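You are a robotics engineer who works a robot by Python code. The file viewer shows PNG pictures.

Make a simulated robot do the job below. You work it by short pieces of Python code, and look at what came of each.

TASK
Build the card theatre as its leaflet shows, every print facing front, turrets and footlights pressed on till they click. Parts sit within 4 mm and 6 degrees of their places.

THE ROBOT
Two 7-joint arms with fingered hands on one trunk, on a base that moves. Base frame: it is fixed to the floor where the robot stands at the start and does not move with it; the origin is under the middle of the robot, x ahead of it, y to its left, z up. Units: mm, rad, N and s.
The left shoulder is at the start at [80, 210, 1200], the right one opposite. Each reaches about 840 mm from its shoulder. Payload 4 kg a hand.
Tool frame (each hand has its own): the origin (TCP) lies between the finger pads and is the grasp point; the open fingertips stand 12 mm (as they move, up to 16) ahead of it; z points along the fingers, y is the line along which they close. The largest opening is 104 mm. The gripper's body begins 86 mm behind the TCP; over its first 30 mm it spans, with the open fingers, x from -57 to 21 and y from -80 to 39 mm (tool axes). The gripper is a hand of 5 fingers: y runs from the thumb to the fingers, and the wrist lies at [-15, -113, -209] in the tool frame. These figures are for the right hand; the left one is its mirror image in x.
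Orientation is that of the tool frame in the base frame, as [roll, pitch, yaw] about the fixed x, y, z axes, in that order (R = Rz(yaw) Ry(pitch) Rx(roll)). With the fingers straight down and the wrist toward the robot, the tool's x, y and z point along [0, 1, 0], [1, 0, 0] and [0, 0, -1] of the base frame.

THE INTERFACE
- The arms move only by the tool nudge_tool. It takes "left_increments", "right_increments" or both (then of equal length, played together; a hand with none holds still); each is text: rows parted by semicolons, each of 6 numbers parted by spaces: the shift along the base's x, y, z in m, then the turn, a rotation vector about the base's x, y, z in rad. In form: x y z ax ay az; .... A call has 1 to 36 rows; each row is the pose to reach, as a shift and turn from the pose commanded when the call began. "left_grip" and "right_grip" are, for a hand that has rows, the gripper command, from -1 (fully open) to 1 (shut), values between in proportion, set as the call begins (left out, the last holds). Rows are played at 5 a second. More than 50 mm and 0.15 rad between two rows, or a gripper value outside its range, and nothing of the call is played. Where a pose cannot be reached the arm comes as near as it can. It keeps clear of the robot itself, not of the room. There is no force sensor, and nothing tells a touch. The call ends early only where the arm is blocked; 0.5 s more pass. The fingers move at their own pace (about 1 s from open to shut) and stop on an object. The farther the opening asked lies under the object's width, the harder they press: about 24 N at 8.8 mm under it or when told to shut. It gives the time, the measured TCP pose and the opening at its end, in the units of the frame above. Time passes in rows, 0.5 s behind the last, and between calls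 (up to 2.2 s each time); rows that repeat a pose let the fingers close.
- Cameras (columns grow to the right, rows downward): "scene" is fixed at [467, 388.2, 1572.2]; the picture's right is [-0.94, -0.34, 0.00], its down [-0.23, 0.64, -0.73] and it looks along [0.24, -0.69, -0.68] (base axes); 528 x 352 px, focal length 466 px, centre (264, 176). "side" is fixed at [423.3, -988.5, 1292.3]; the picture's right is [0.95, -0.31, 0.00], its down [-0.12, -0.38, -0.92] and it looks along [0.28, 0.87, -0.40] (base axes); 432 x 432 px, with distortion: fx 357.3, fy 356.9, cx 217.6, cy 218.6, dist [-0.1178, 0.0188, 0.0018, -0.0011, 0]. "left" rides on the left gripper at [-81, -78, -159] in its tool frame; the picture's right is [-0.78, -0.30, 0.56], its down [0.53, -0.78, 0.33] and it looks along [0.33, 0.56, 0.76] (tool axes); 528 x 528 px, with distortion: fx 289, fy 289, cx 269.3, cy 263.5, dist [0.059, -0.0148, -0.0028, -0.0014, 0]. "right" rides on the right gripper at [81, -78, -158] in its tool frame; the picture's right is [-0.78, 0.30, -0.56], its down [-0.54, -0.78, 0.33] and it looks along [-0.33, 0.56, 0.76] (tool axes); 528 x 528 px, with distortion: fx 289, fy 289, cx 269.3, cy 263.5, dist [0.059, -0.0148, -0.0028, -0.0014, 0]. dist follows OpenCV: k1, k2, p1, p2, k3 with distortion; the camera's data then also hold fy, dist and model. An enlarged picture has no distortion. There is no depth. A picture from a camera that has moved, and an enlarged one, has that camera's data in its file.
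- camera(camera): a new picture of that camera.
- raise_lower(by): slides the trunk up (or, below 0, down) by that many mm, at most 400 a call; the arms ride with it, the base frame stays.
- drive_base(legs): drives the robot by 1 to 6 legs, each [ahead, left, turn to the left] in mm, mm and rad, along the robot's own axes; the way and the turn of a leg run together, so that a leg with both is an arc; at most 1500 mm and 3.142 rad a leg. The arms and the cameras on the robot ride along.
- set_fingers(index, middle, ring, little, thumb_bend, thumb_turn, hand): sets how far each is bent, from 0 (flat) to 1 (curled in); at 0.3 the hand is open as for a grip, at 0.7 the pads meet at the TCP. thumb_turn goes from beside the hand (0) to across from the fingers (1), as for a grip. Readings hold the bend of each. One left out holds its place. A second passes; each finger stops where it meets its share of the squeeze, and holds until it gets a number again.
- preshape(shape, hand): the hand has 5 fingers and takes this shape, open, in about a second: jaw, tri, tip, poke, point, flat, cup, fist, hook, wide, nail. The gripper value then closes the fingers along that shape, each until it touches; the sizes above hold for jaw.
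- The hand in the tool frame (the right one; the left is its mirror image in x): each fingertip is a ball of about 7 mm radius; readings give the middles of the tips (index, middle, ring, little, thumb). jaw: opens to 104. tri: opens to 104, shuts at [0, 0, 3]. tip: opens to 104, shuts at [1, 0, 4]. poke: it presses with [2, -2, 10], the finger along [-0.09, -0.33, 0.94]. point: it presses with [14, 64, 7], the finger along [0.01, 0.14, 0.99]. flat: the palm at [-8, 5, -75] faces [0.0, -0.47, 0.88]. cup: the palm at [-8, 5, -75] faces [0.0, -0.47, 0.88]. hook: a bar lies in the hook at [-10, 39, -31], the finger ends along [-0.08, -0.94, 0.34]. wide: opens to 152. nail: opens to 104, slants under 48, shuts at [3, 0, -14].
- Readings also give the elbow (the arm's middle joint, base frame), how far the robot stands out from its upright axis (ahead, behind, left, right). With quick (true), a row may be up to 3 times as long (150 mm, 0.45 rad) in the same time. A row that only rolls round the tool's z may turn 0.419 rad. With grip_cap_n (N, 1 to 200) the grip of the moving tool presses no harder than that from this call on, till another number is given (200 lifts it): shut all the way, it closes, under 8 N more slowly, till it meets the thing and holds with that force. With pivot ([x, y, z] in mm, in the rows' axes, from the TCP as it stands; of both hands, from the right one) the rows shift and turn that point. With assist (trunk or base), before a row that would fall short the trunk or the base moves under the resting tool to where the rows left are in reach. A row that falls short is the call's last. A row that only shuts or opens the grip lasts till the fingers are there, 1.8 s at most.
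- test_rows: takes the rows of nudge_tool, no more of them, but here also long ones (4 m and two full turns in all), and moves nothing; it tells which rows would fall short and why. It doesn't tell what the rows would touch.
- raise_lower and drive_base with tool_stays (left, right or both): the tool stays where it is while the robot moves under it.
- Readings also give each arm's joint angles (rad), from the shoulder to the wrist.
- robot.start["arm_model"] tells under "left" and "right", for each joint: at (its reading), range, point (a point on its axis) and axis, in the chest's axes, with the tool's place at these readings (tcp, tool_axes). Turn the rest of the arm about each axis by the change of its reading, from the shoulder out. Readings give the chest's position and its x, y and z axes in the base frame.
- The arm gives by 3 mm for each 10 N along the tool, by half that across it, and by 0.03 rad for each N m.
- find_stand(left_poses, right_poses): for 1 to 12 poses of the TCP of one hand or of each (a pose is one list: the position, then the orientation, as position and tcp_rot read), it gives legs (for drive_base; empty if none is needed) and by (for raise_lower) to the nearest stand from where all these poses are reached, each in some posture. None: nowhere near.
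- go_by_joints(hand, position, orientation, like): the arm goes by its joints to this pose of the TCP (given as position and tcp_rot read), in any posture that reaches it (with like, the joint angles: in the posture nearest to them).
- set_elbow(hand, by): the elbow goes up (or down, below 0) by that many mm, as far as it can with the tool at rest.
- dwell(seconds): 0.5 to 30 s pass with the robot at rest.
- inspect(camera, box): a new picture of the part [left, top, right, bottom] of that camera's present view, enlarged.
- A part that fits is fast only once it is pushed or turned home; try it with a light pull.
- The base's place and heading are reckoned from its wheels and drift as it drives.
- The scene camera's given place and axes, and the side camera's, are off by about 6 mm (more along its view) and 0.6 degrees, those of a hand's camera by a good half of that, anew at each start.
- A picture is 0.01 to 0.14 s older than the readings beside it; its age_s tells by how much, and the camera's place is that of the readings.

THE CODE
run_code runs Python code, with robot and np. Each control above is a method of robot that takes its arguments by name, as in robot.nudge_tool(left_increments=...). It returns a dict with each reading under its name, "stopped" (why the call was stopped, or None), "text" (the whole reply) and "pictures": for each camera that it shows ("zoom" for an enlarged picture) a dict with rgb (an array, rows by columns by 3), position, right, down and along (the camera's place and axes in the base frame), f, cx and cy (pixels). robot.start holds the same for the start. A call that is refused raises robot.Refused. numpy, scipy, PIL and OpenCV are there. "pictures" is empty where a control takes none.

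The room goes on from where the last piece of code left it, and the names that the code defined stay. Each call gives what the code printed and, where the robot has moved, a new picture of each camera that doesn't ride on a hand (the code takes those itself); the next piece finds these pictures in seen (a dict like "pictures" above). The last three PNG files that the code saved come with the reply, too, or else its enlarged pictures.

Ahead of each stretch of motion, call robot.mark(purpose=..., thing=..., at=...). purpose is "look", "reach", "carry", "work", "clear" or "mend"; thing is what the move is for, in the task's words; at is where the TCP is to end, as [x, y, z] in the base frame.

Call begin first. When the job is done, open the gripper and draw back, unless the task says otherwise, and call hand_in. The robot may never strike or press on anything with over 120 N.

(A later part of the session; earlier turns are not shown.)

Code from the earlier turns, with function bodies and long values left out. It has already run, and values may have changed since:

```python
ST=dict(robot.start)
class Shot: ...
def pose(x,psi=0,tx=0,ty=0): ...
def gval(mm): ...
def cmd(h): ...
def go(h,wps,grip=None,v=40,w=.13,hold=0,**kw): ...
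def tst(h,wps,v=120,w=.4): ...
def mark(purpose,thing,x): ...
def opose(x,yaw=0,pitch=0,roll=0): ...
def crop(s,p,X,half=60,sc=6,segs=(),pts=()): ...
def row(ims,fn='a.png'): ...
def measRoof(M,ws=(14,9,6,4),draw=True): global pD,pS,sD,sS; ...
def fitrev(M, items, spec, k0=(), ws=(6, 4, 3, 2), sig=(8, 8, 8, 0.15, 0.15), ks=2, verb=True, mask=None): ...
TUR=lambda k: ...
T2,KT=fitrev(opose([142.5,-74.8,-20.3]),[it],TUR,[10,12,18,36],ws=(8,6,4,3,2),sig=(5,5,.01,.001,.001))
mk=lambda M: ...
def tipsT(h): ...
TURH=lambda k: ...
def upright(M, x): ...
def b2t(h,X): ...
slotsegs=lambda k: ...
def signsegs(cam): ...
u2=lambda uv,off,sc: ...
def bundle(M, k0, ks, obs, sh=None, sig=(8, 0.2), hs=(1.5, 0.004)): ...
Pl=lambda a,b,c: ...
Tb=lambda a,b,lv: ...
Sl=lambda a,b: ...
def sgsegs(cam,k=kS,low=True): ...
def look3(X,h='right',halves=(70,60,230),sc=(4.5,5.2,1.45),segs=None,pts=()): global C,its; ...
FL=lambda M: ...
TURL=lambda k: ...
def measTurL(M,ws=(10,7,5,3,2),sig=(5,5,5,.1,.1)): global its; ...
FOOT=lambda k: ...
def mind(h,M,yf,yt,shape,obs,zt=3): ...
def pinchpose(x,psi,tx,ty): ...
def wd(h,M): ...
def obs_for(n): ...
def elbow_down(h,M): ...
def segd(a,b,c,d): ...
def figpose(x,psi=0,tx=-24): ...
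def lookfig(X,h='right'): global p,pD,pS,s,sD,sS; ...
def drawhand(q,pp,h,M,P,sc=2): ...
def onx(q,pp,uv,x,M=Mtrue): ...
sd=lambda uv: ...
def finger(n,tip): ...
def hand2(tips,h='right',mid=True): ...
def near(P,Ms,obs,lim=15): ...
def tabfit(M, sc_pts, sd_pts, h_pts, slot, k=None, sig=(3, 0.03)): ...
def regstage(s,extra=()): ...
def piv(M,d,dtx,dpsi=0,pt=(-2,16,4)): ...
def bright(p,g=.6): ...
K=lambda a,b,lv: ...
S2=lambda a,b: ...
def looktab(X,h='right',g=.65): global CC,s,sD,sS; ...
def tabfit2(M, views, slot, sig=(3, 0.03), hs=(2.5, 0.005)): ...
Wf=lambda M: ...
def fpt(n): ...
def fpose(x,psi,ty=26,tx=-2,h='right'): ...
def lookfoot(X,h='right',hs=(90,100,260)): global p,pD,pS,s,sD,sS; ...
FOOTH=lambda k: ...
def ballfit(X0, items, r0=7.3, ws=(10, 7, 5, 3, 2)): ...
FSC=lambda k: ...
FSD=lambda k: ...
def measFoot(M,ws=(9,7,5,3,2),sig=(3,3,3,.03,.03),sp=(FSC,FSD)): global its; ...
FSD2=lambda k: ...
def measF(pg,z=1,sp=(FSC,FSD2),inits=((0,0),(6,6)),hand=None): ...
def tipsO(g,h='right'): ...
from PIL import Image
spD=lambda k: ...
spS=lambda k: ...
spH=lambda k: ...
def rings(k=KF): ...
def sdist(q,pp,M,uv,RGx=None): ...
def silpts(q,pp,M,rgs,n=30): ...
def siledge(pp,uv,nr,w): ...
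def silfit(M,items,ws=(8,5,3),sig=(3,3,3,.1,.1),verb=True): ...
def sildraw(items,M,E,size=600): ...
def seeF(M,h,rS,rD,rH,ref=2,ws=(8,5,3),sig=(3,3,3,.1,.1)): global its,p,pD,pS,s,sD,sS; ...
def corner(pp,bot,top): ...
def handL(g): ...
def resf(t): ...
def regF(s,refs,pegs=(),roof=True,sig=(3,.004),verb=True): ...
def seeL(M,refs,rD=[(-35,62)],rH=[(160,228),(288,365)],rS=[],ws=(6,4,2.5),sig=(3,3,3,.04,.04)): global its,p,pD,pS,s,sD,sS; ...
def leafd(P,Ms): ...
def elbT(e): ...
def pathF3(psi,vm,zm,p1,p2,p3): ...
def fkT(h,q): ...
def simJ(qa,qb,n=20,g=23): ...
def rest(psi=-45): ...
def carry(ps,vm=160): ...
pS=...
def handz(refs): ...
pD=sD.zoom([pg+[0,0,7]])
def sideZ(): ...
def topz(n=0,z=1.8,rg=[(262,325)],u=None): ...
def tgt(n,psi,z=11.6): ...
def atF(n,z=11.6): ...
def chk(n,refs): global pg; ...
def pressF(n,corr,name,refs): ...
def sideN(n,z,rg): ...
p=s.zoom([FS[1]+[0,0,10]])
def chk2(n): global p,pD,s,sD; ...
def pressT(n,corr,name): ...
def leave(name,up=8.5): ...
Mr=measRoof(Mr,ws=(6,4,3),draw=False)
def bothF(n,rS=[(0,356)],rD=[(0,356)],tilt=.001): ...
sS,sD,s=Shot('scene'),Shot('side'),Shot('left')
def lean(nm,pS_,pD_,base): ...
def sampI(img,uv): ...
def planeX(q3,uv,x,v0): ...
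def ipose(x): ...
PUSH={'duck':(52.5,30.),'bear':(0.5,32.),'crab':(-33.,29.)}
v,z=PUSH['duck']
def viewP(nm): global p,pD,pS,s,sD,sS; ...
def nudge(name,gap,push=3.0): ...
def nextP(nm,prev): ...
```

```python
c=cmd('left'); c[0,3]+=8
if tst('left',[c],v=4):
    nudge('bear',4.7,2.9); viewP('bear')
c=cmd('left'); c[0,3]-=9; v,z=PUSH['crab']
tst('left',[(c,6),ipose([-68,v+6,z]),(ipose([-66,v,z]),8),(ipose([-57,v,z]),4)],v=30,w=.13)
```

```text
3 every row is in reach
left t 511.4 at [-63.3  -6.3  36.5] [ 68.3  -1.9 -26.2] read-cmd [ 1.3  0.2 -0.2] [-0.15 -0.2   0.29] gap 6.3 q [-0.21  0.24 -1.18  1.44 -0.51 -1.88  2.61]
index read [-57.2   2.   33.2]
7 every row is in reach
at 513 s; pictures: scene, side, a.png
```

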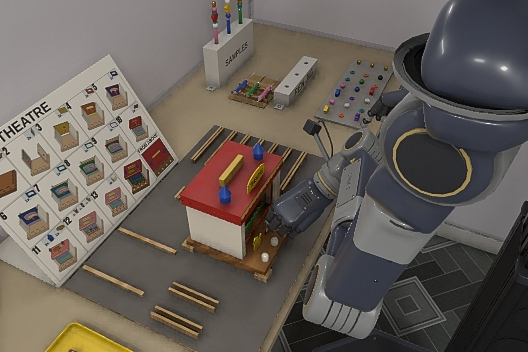

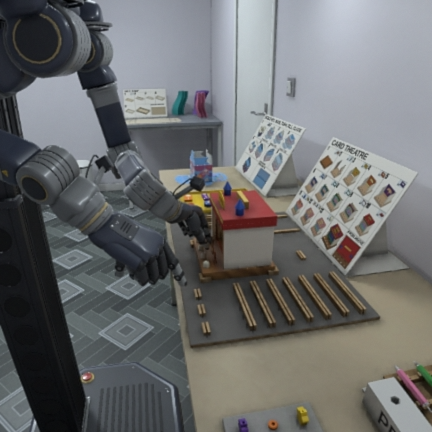

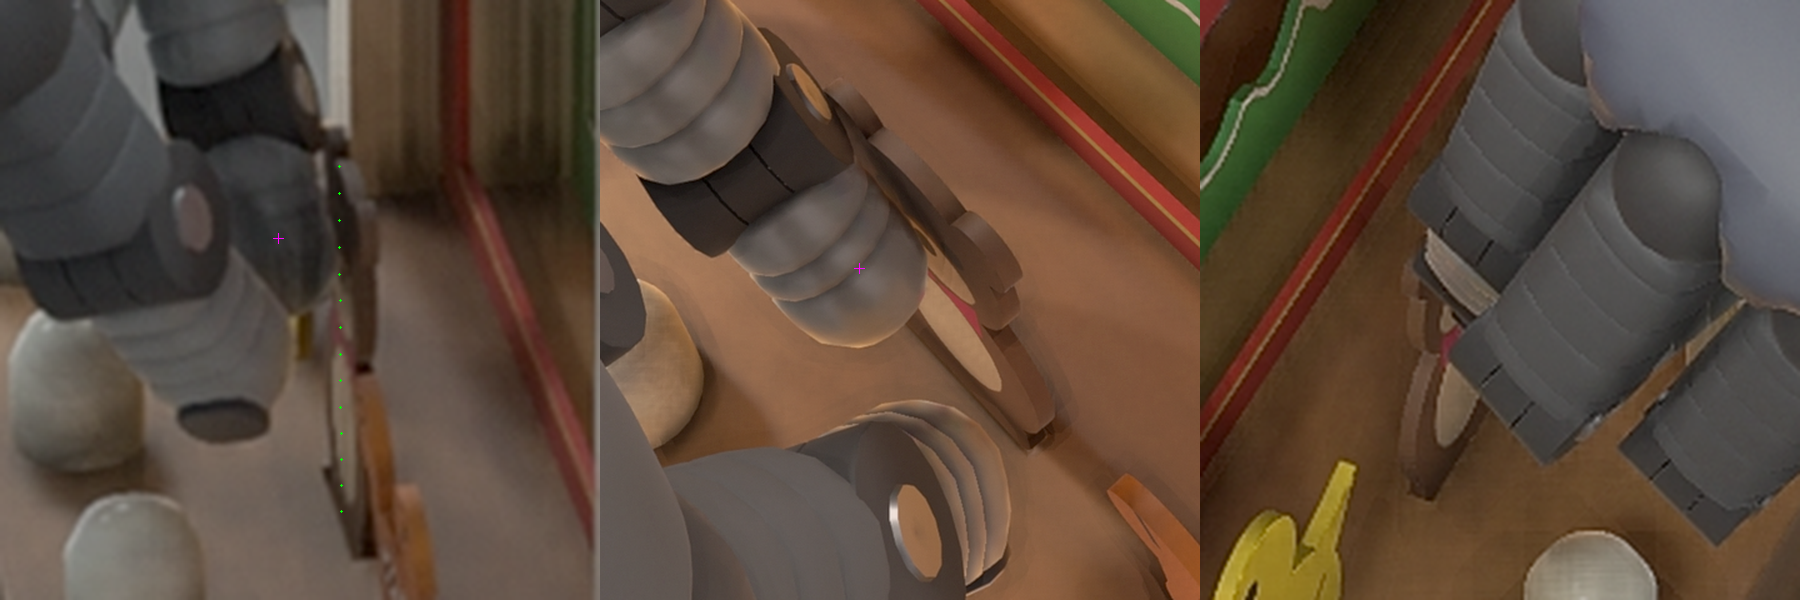

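```python
eL=np.array([1.0,-1.0,-1.3]); nextP('crab','bear')
```

```text
left t 515.2 at [-72.9 -38.2  32.1] [ 68.3  -1.9 -26.2] read-cmd [-0.1  1.8 -1.1] [-0.15 -0.2   0.29] gap 6.3 q [-0.45  0.34 -1.08  1.32 -0.39 -1.92  2.72]
index read [-66.8 -29.8  28.9]
at 516 s; pictures: scene, side, a.png
```

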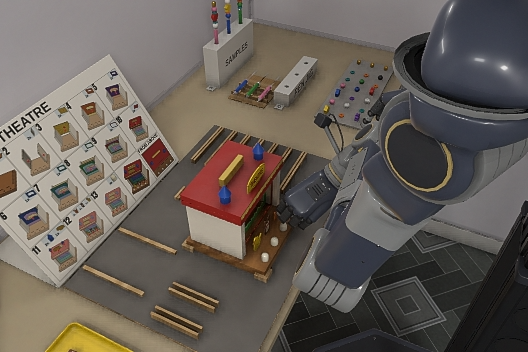

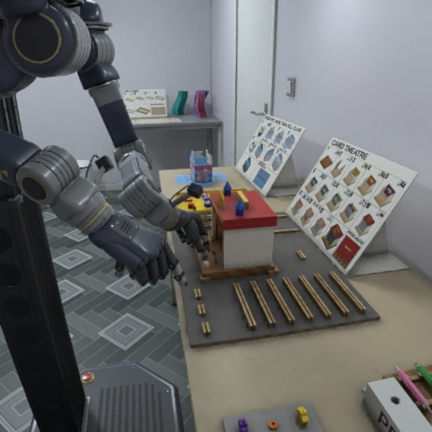

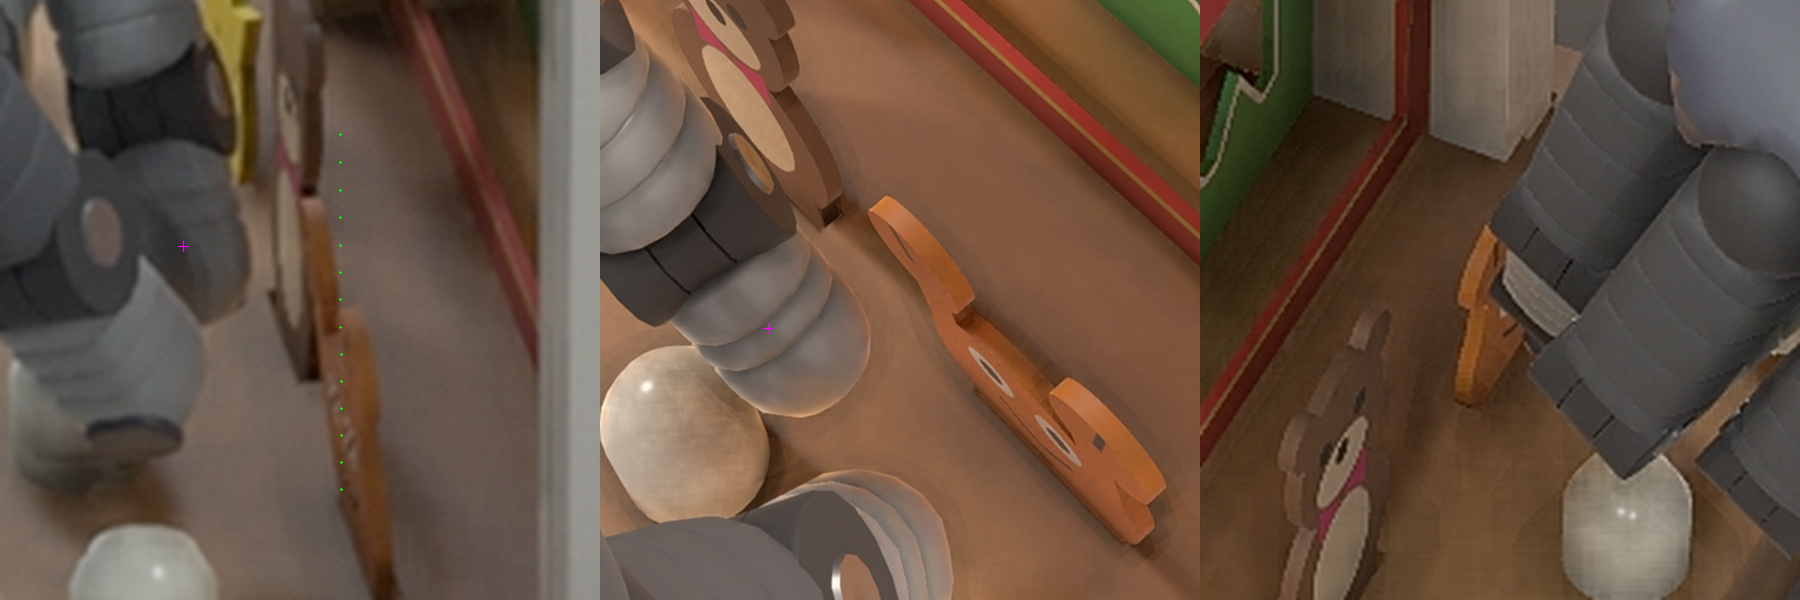

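```python
nudge('crab',6.3,2.7); viewP('crab')
c=cmd('left'); c[0,3]-=12
for k,w in {'a':[(c,6),pose([-120,-10,55],66,-2,-26),pose([-195,60,85],62,-2,-26)],'b':[(c,6),pose([-120,0,55],66,-2,-26),pose([-185,110,85],60,-2,-26)]}.items(): print(k,end=' '); tst('left',w,v=35,w=.13)
```

```text
left t 517.9 at [-63.6 -39.6  31.1] [ 68.3  -1.9 -26.2] read-cmd [ 0.3  0.3 -2.1] [-0.15 -0.2   0.29] gap 6.3 q [-0.48  0.33 -1.    1.31 -0.43 -1.89  2.68]
index read [-57.4 -31.3  27.9]
a 8 every row is in reach
b 9 every row is in reach
at 520 s; pictures: scene, side, a.png
```

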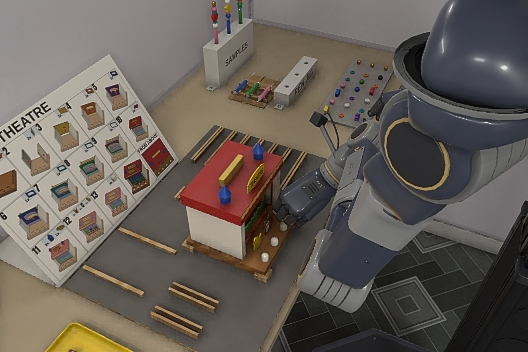

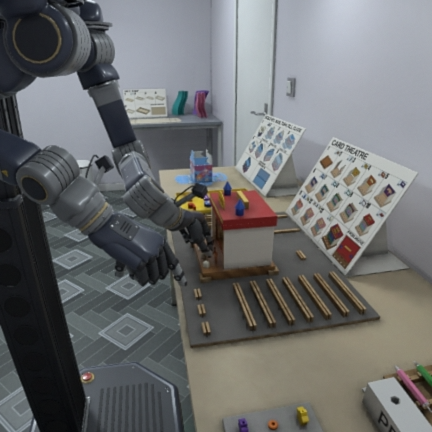

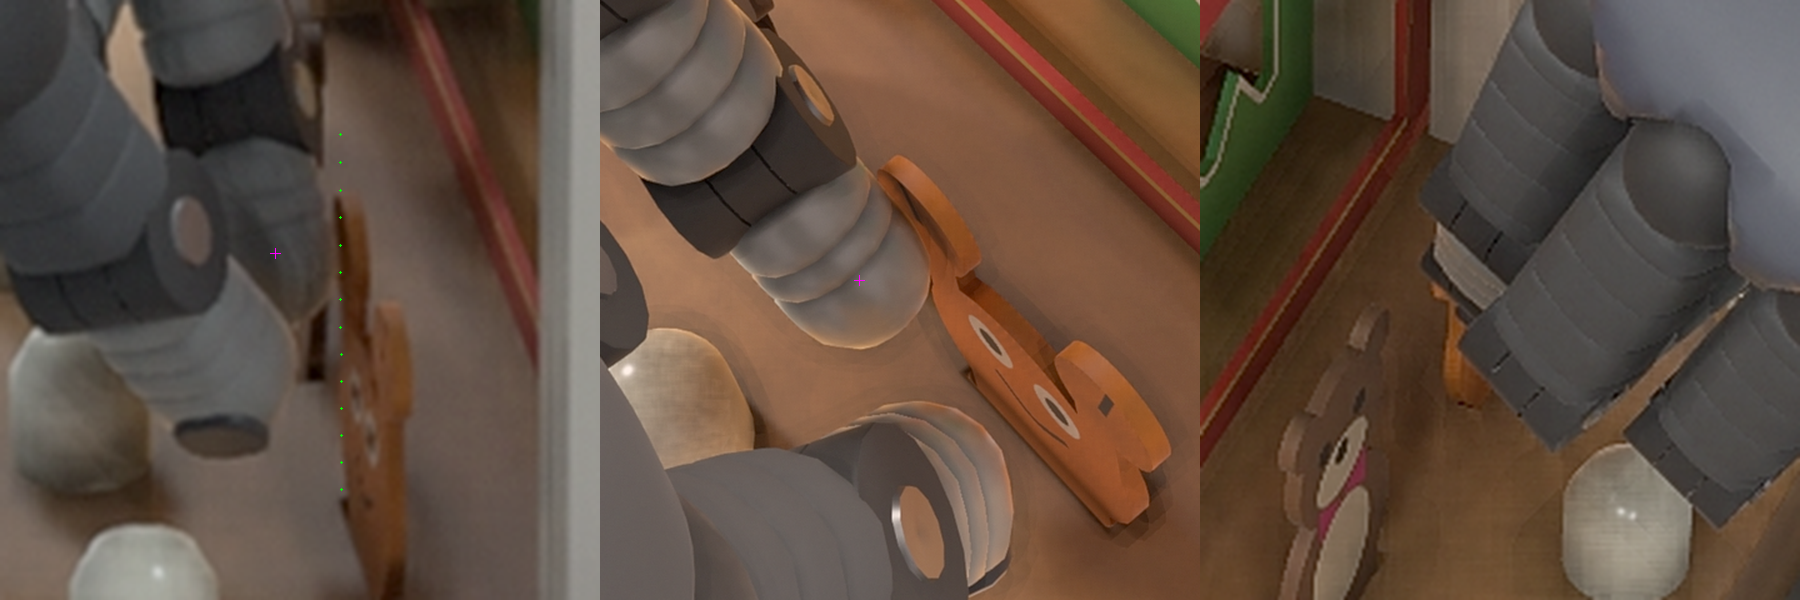

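```python
c=cmd('left'); c[0,3]-=12; wA=[(c,6),pose([-135,5,62],66,-2,-26)]; wB=[pose([-195,60,85],62,-2,-26)]
mark('clear','card theatre (hands clear)',wB[-1][:3,3])
go('left',wA,v=35,quiet=True); go('left',wB,v=20,grip=-1,hold=1)
sS,sD,s=Shot('scene'),Shot('side'),Shot('left')
for n in range(4): it,M,E=bothF(n,tilt=.05)
for X in ((2.7,-66.5,131.2),(2.9,68.3,131.2)):
    its=[(q,q.zoom([np.array(X)+[0,0,15]])) for q in (sS,sD)]; fitrev(opose(X),its,lambda k:TUR(KT),ws=(5,3,2),sig=(3,3,3,.1,.1))
Mr=measRoof(Mr,ws=(6,4,3),draw=False); sS,sD=Shot('scene'),Shot('side')
X=np.array([-55,0,15.]); pp=sD.zoom([X]); iD=crop(sD,bright(pp,.75),X,150,2.6,segs=[((-49.3,v,0),(-49.3,v,42)) for v in (53,-9,-57)])[0]
ph=s.zoom([(-89,94,0),(-89,-60,0),(-41,92,131),(-20,-40,60)],m=5); iH=Image.fromarray(bright(ph,.75)['rgb']).resize((780,780),Image.LANCZOS); row([iD,iH],'b.png')
box=[(-90,-95,-20),(-90,95,-20),(90,95,-20),(90,-95,-20),(-42,92,131),(87,-90,131),(3,68,172),(3,-66,172)]
a=sS.zoom(box); b=sD.zoom(box); row([Image.fromarray(a['rgb']).resize((1056,704),Image.LANCZOS),Image.fromarray(b['rgb']).resize((704,704),Image.LANCZOS)])
print(ST['left_finger_gap'],ST['right_finger_gap'])
```

```text
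left t 523.7 at [-194.5   62.4   84.3] [ 62.3  -2.2 -26. ] read-cmd [ 0.5  2.4 -0.7] [ 0.21 -0.13  0.25] gap 96.7 q [-0.46 -0.43 -0.85  1.9  -1.11 -1.78  2.38]
sil pos [-76.17  66.06   0.28] tilt [-0.8 -0.5] sd [0.05 0.1  0.05] [0.7 0.4] rms [0.27, 0.76] [90, 90]
sil pos [-76.35  22.28   0.33] tilt [-0.9  0. ] sd [0.05 0.1  0.04] [0.7 0.4] rms [0.26, 0.67] [90, 90]
sil pos [-76.58 -21.47   0.26] tilt [-0.2 -0.6] sd [0.05 0.11 0.04] [0.8 0.4] rms [0.27, 0.48] [90, 90]
sil pos [-76.85 -65.32   0.32] tilt [-0.3  0.4] sd [0.04 0.1  0.04] [0.8 0.4] rms [0.49, 0.29] [90, 90]
rev ['scene 70/82', 'side 72/82'] pos [  2.67 -66.68 131.5 ] axis deg [ 0.2 -0.4] k [] sd [0.06 0.11 0.05]
rev ['scene 60/80', 'side 82/82'] pos [  3.12  68.73 131.47] axis deg [-0.3 -0.9] k [] sd [0.06 0.1  0.05]
fit ['scene 315/361', 'side 330/359'] [] pos [ 22.74   0.66 131.09] zyx [-0.21  0.15  0.02]
96.7 98.0
at 534 s; pictures: scene, side, b.png, a.png
```

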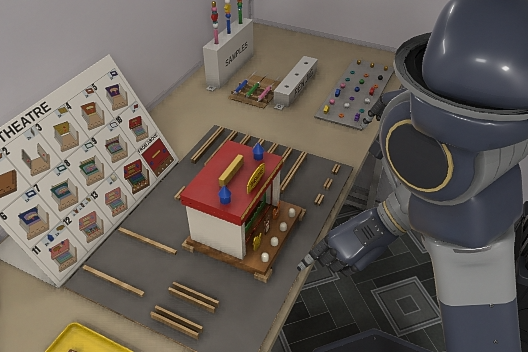

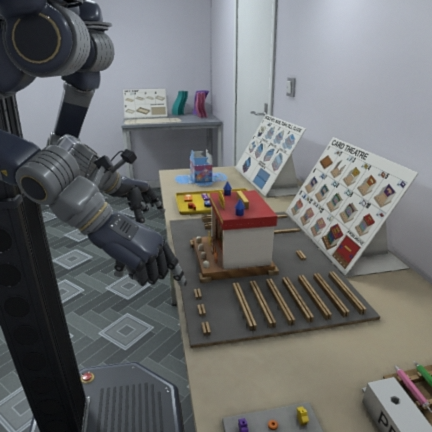

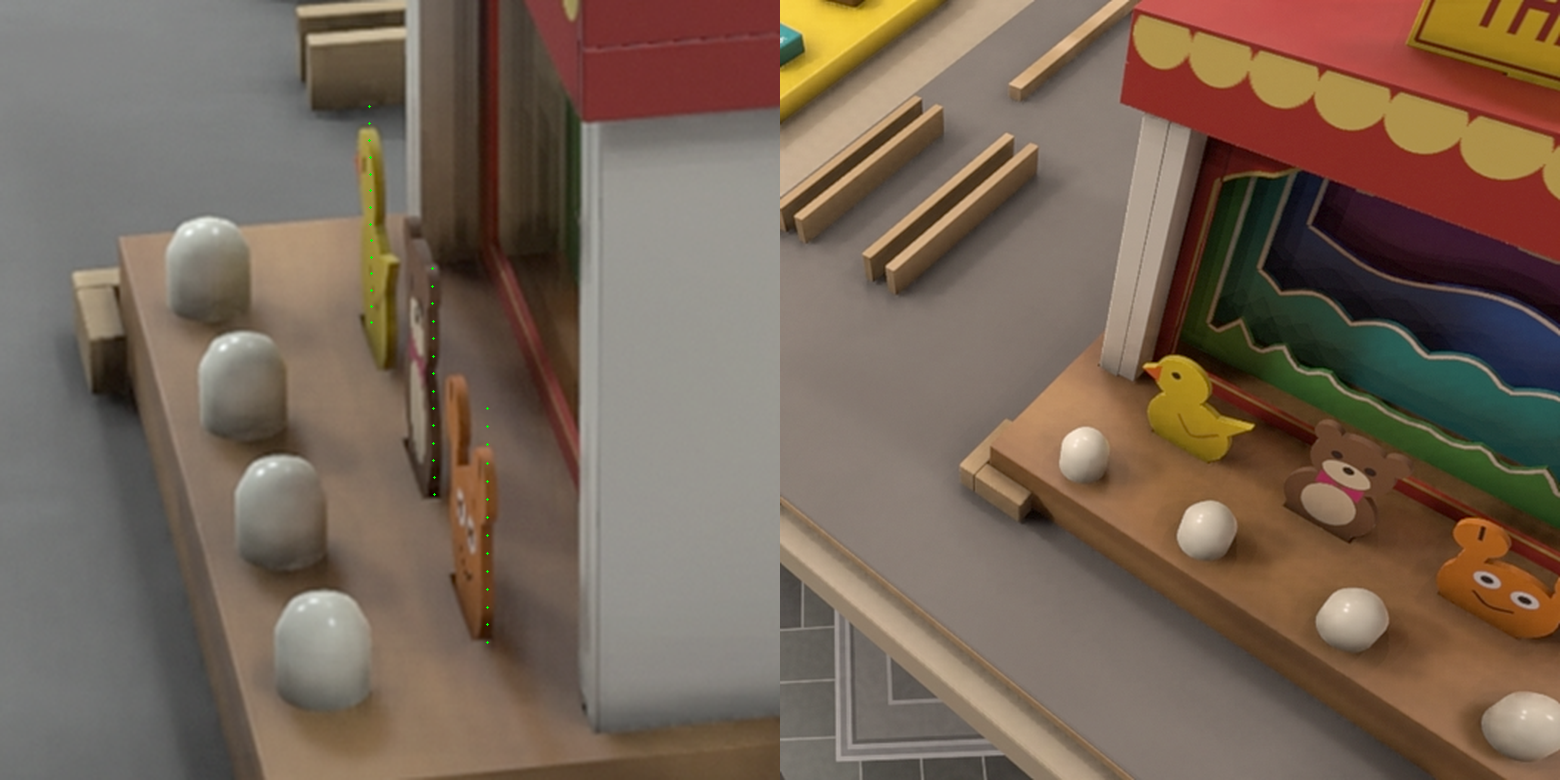

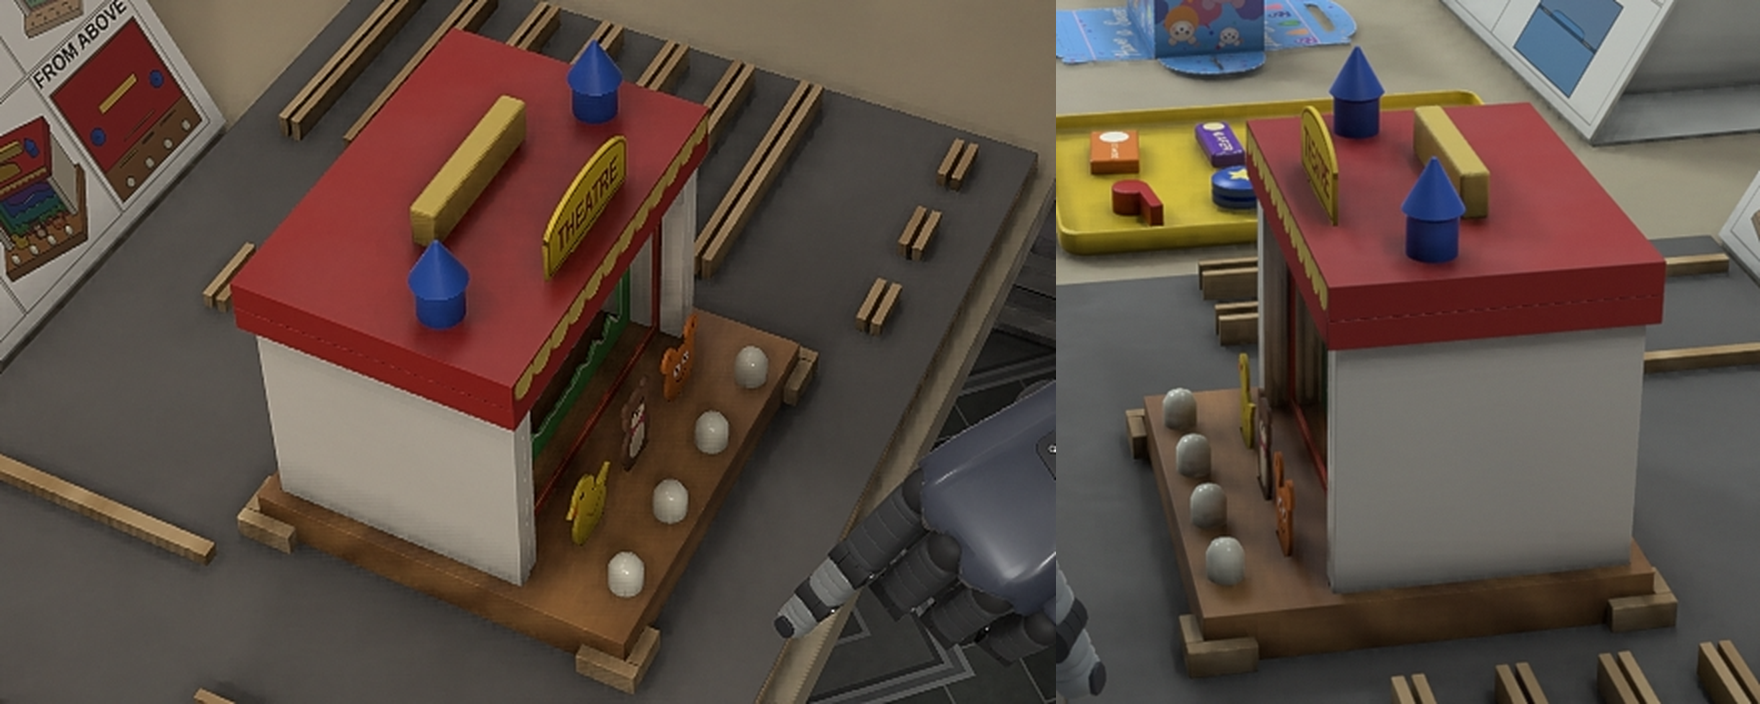

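Request:
hand_in()

```text
Handed in.
```

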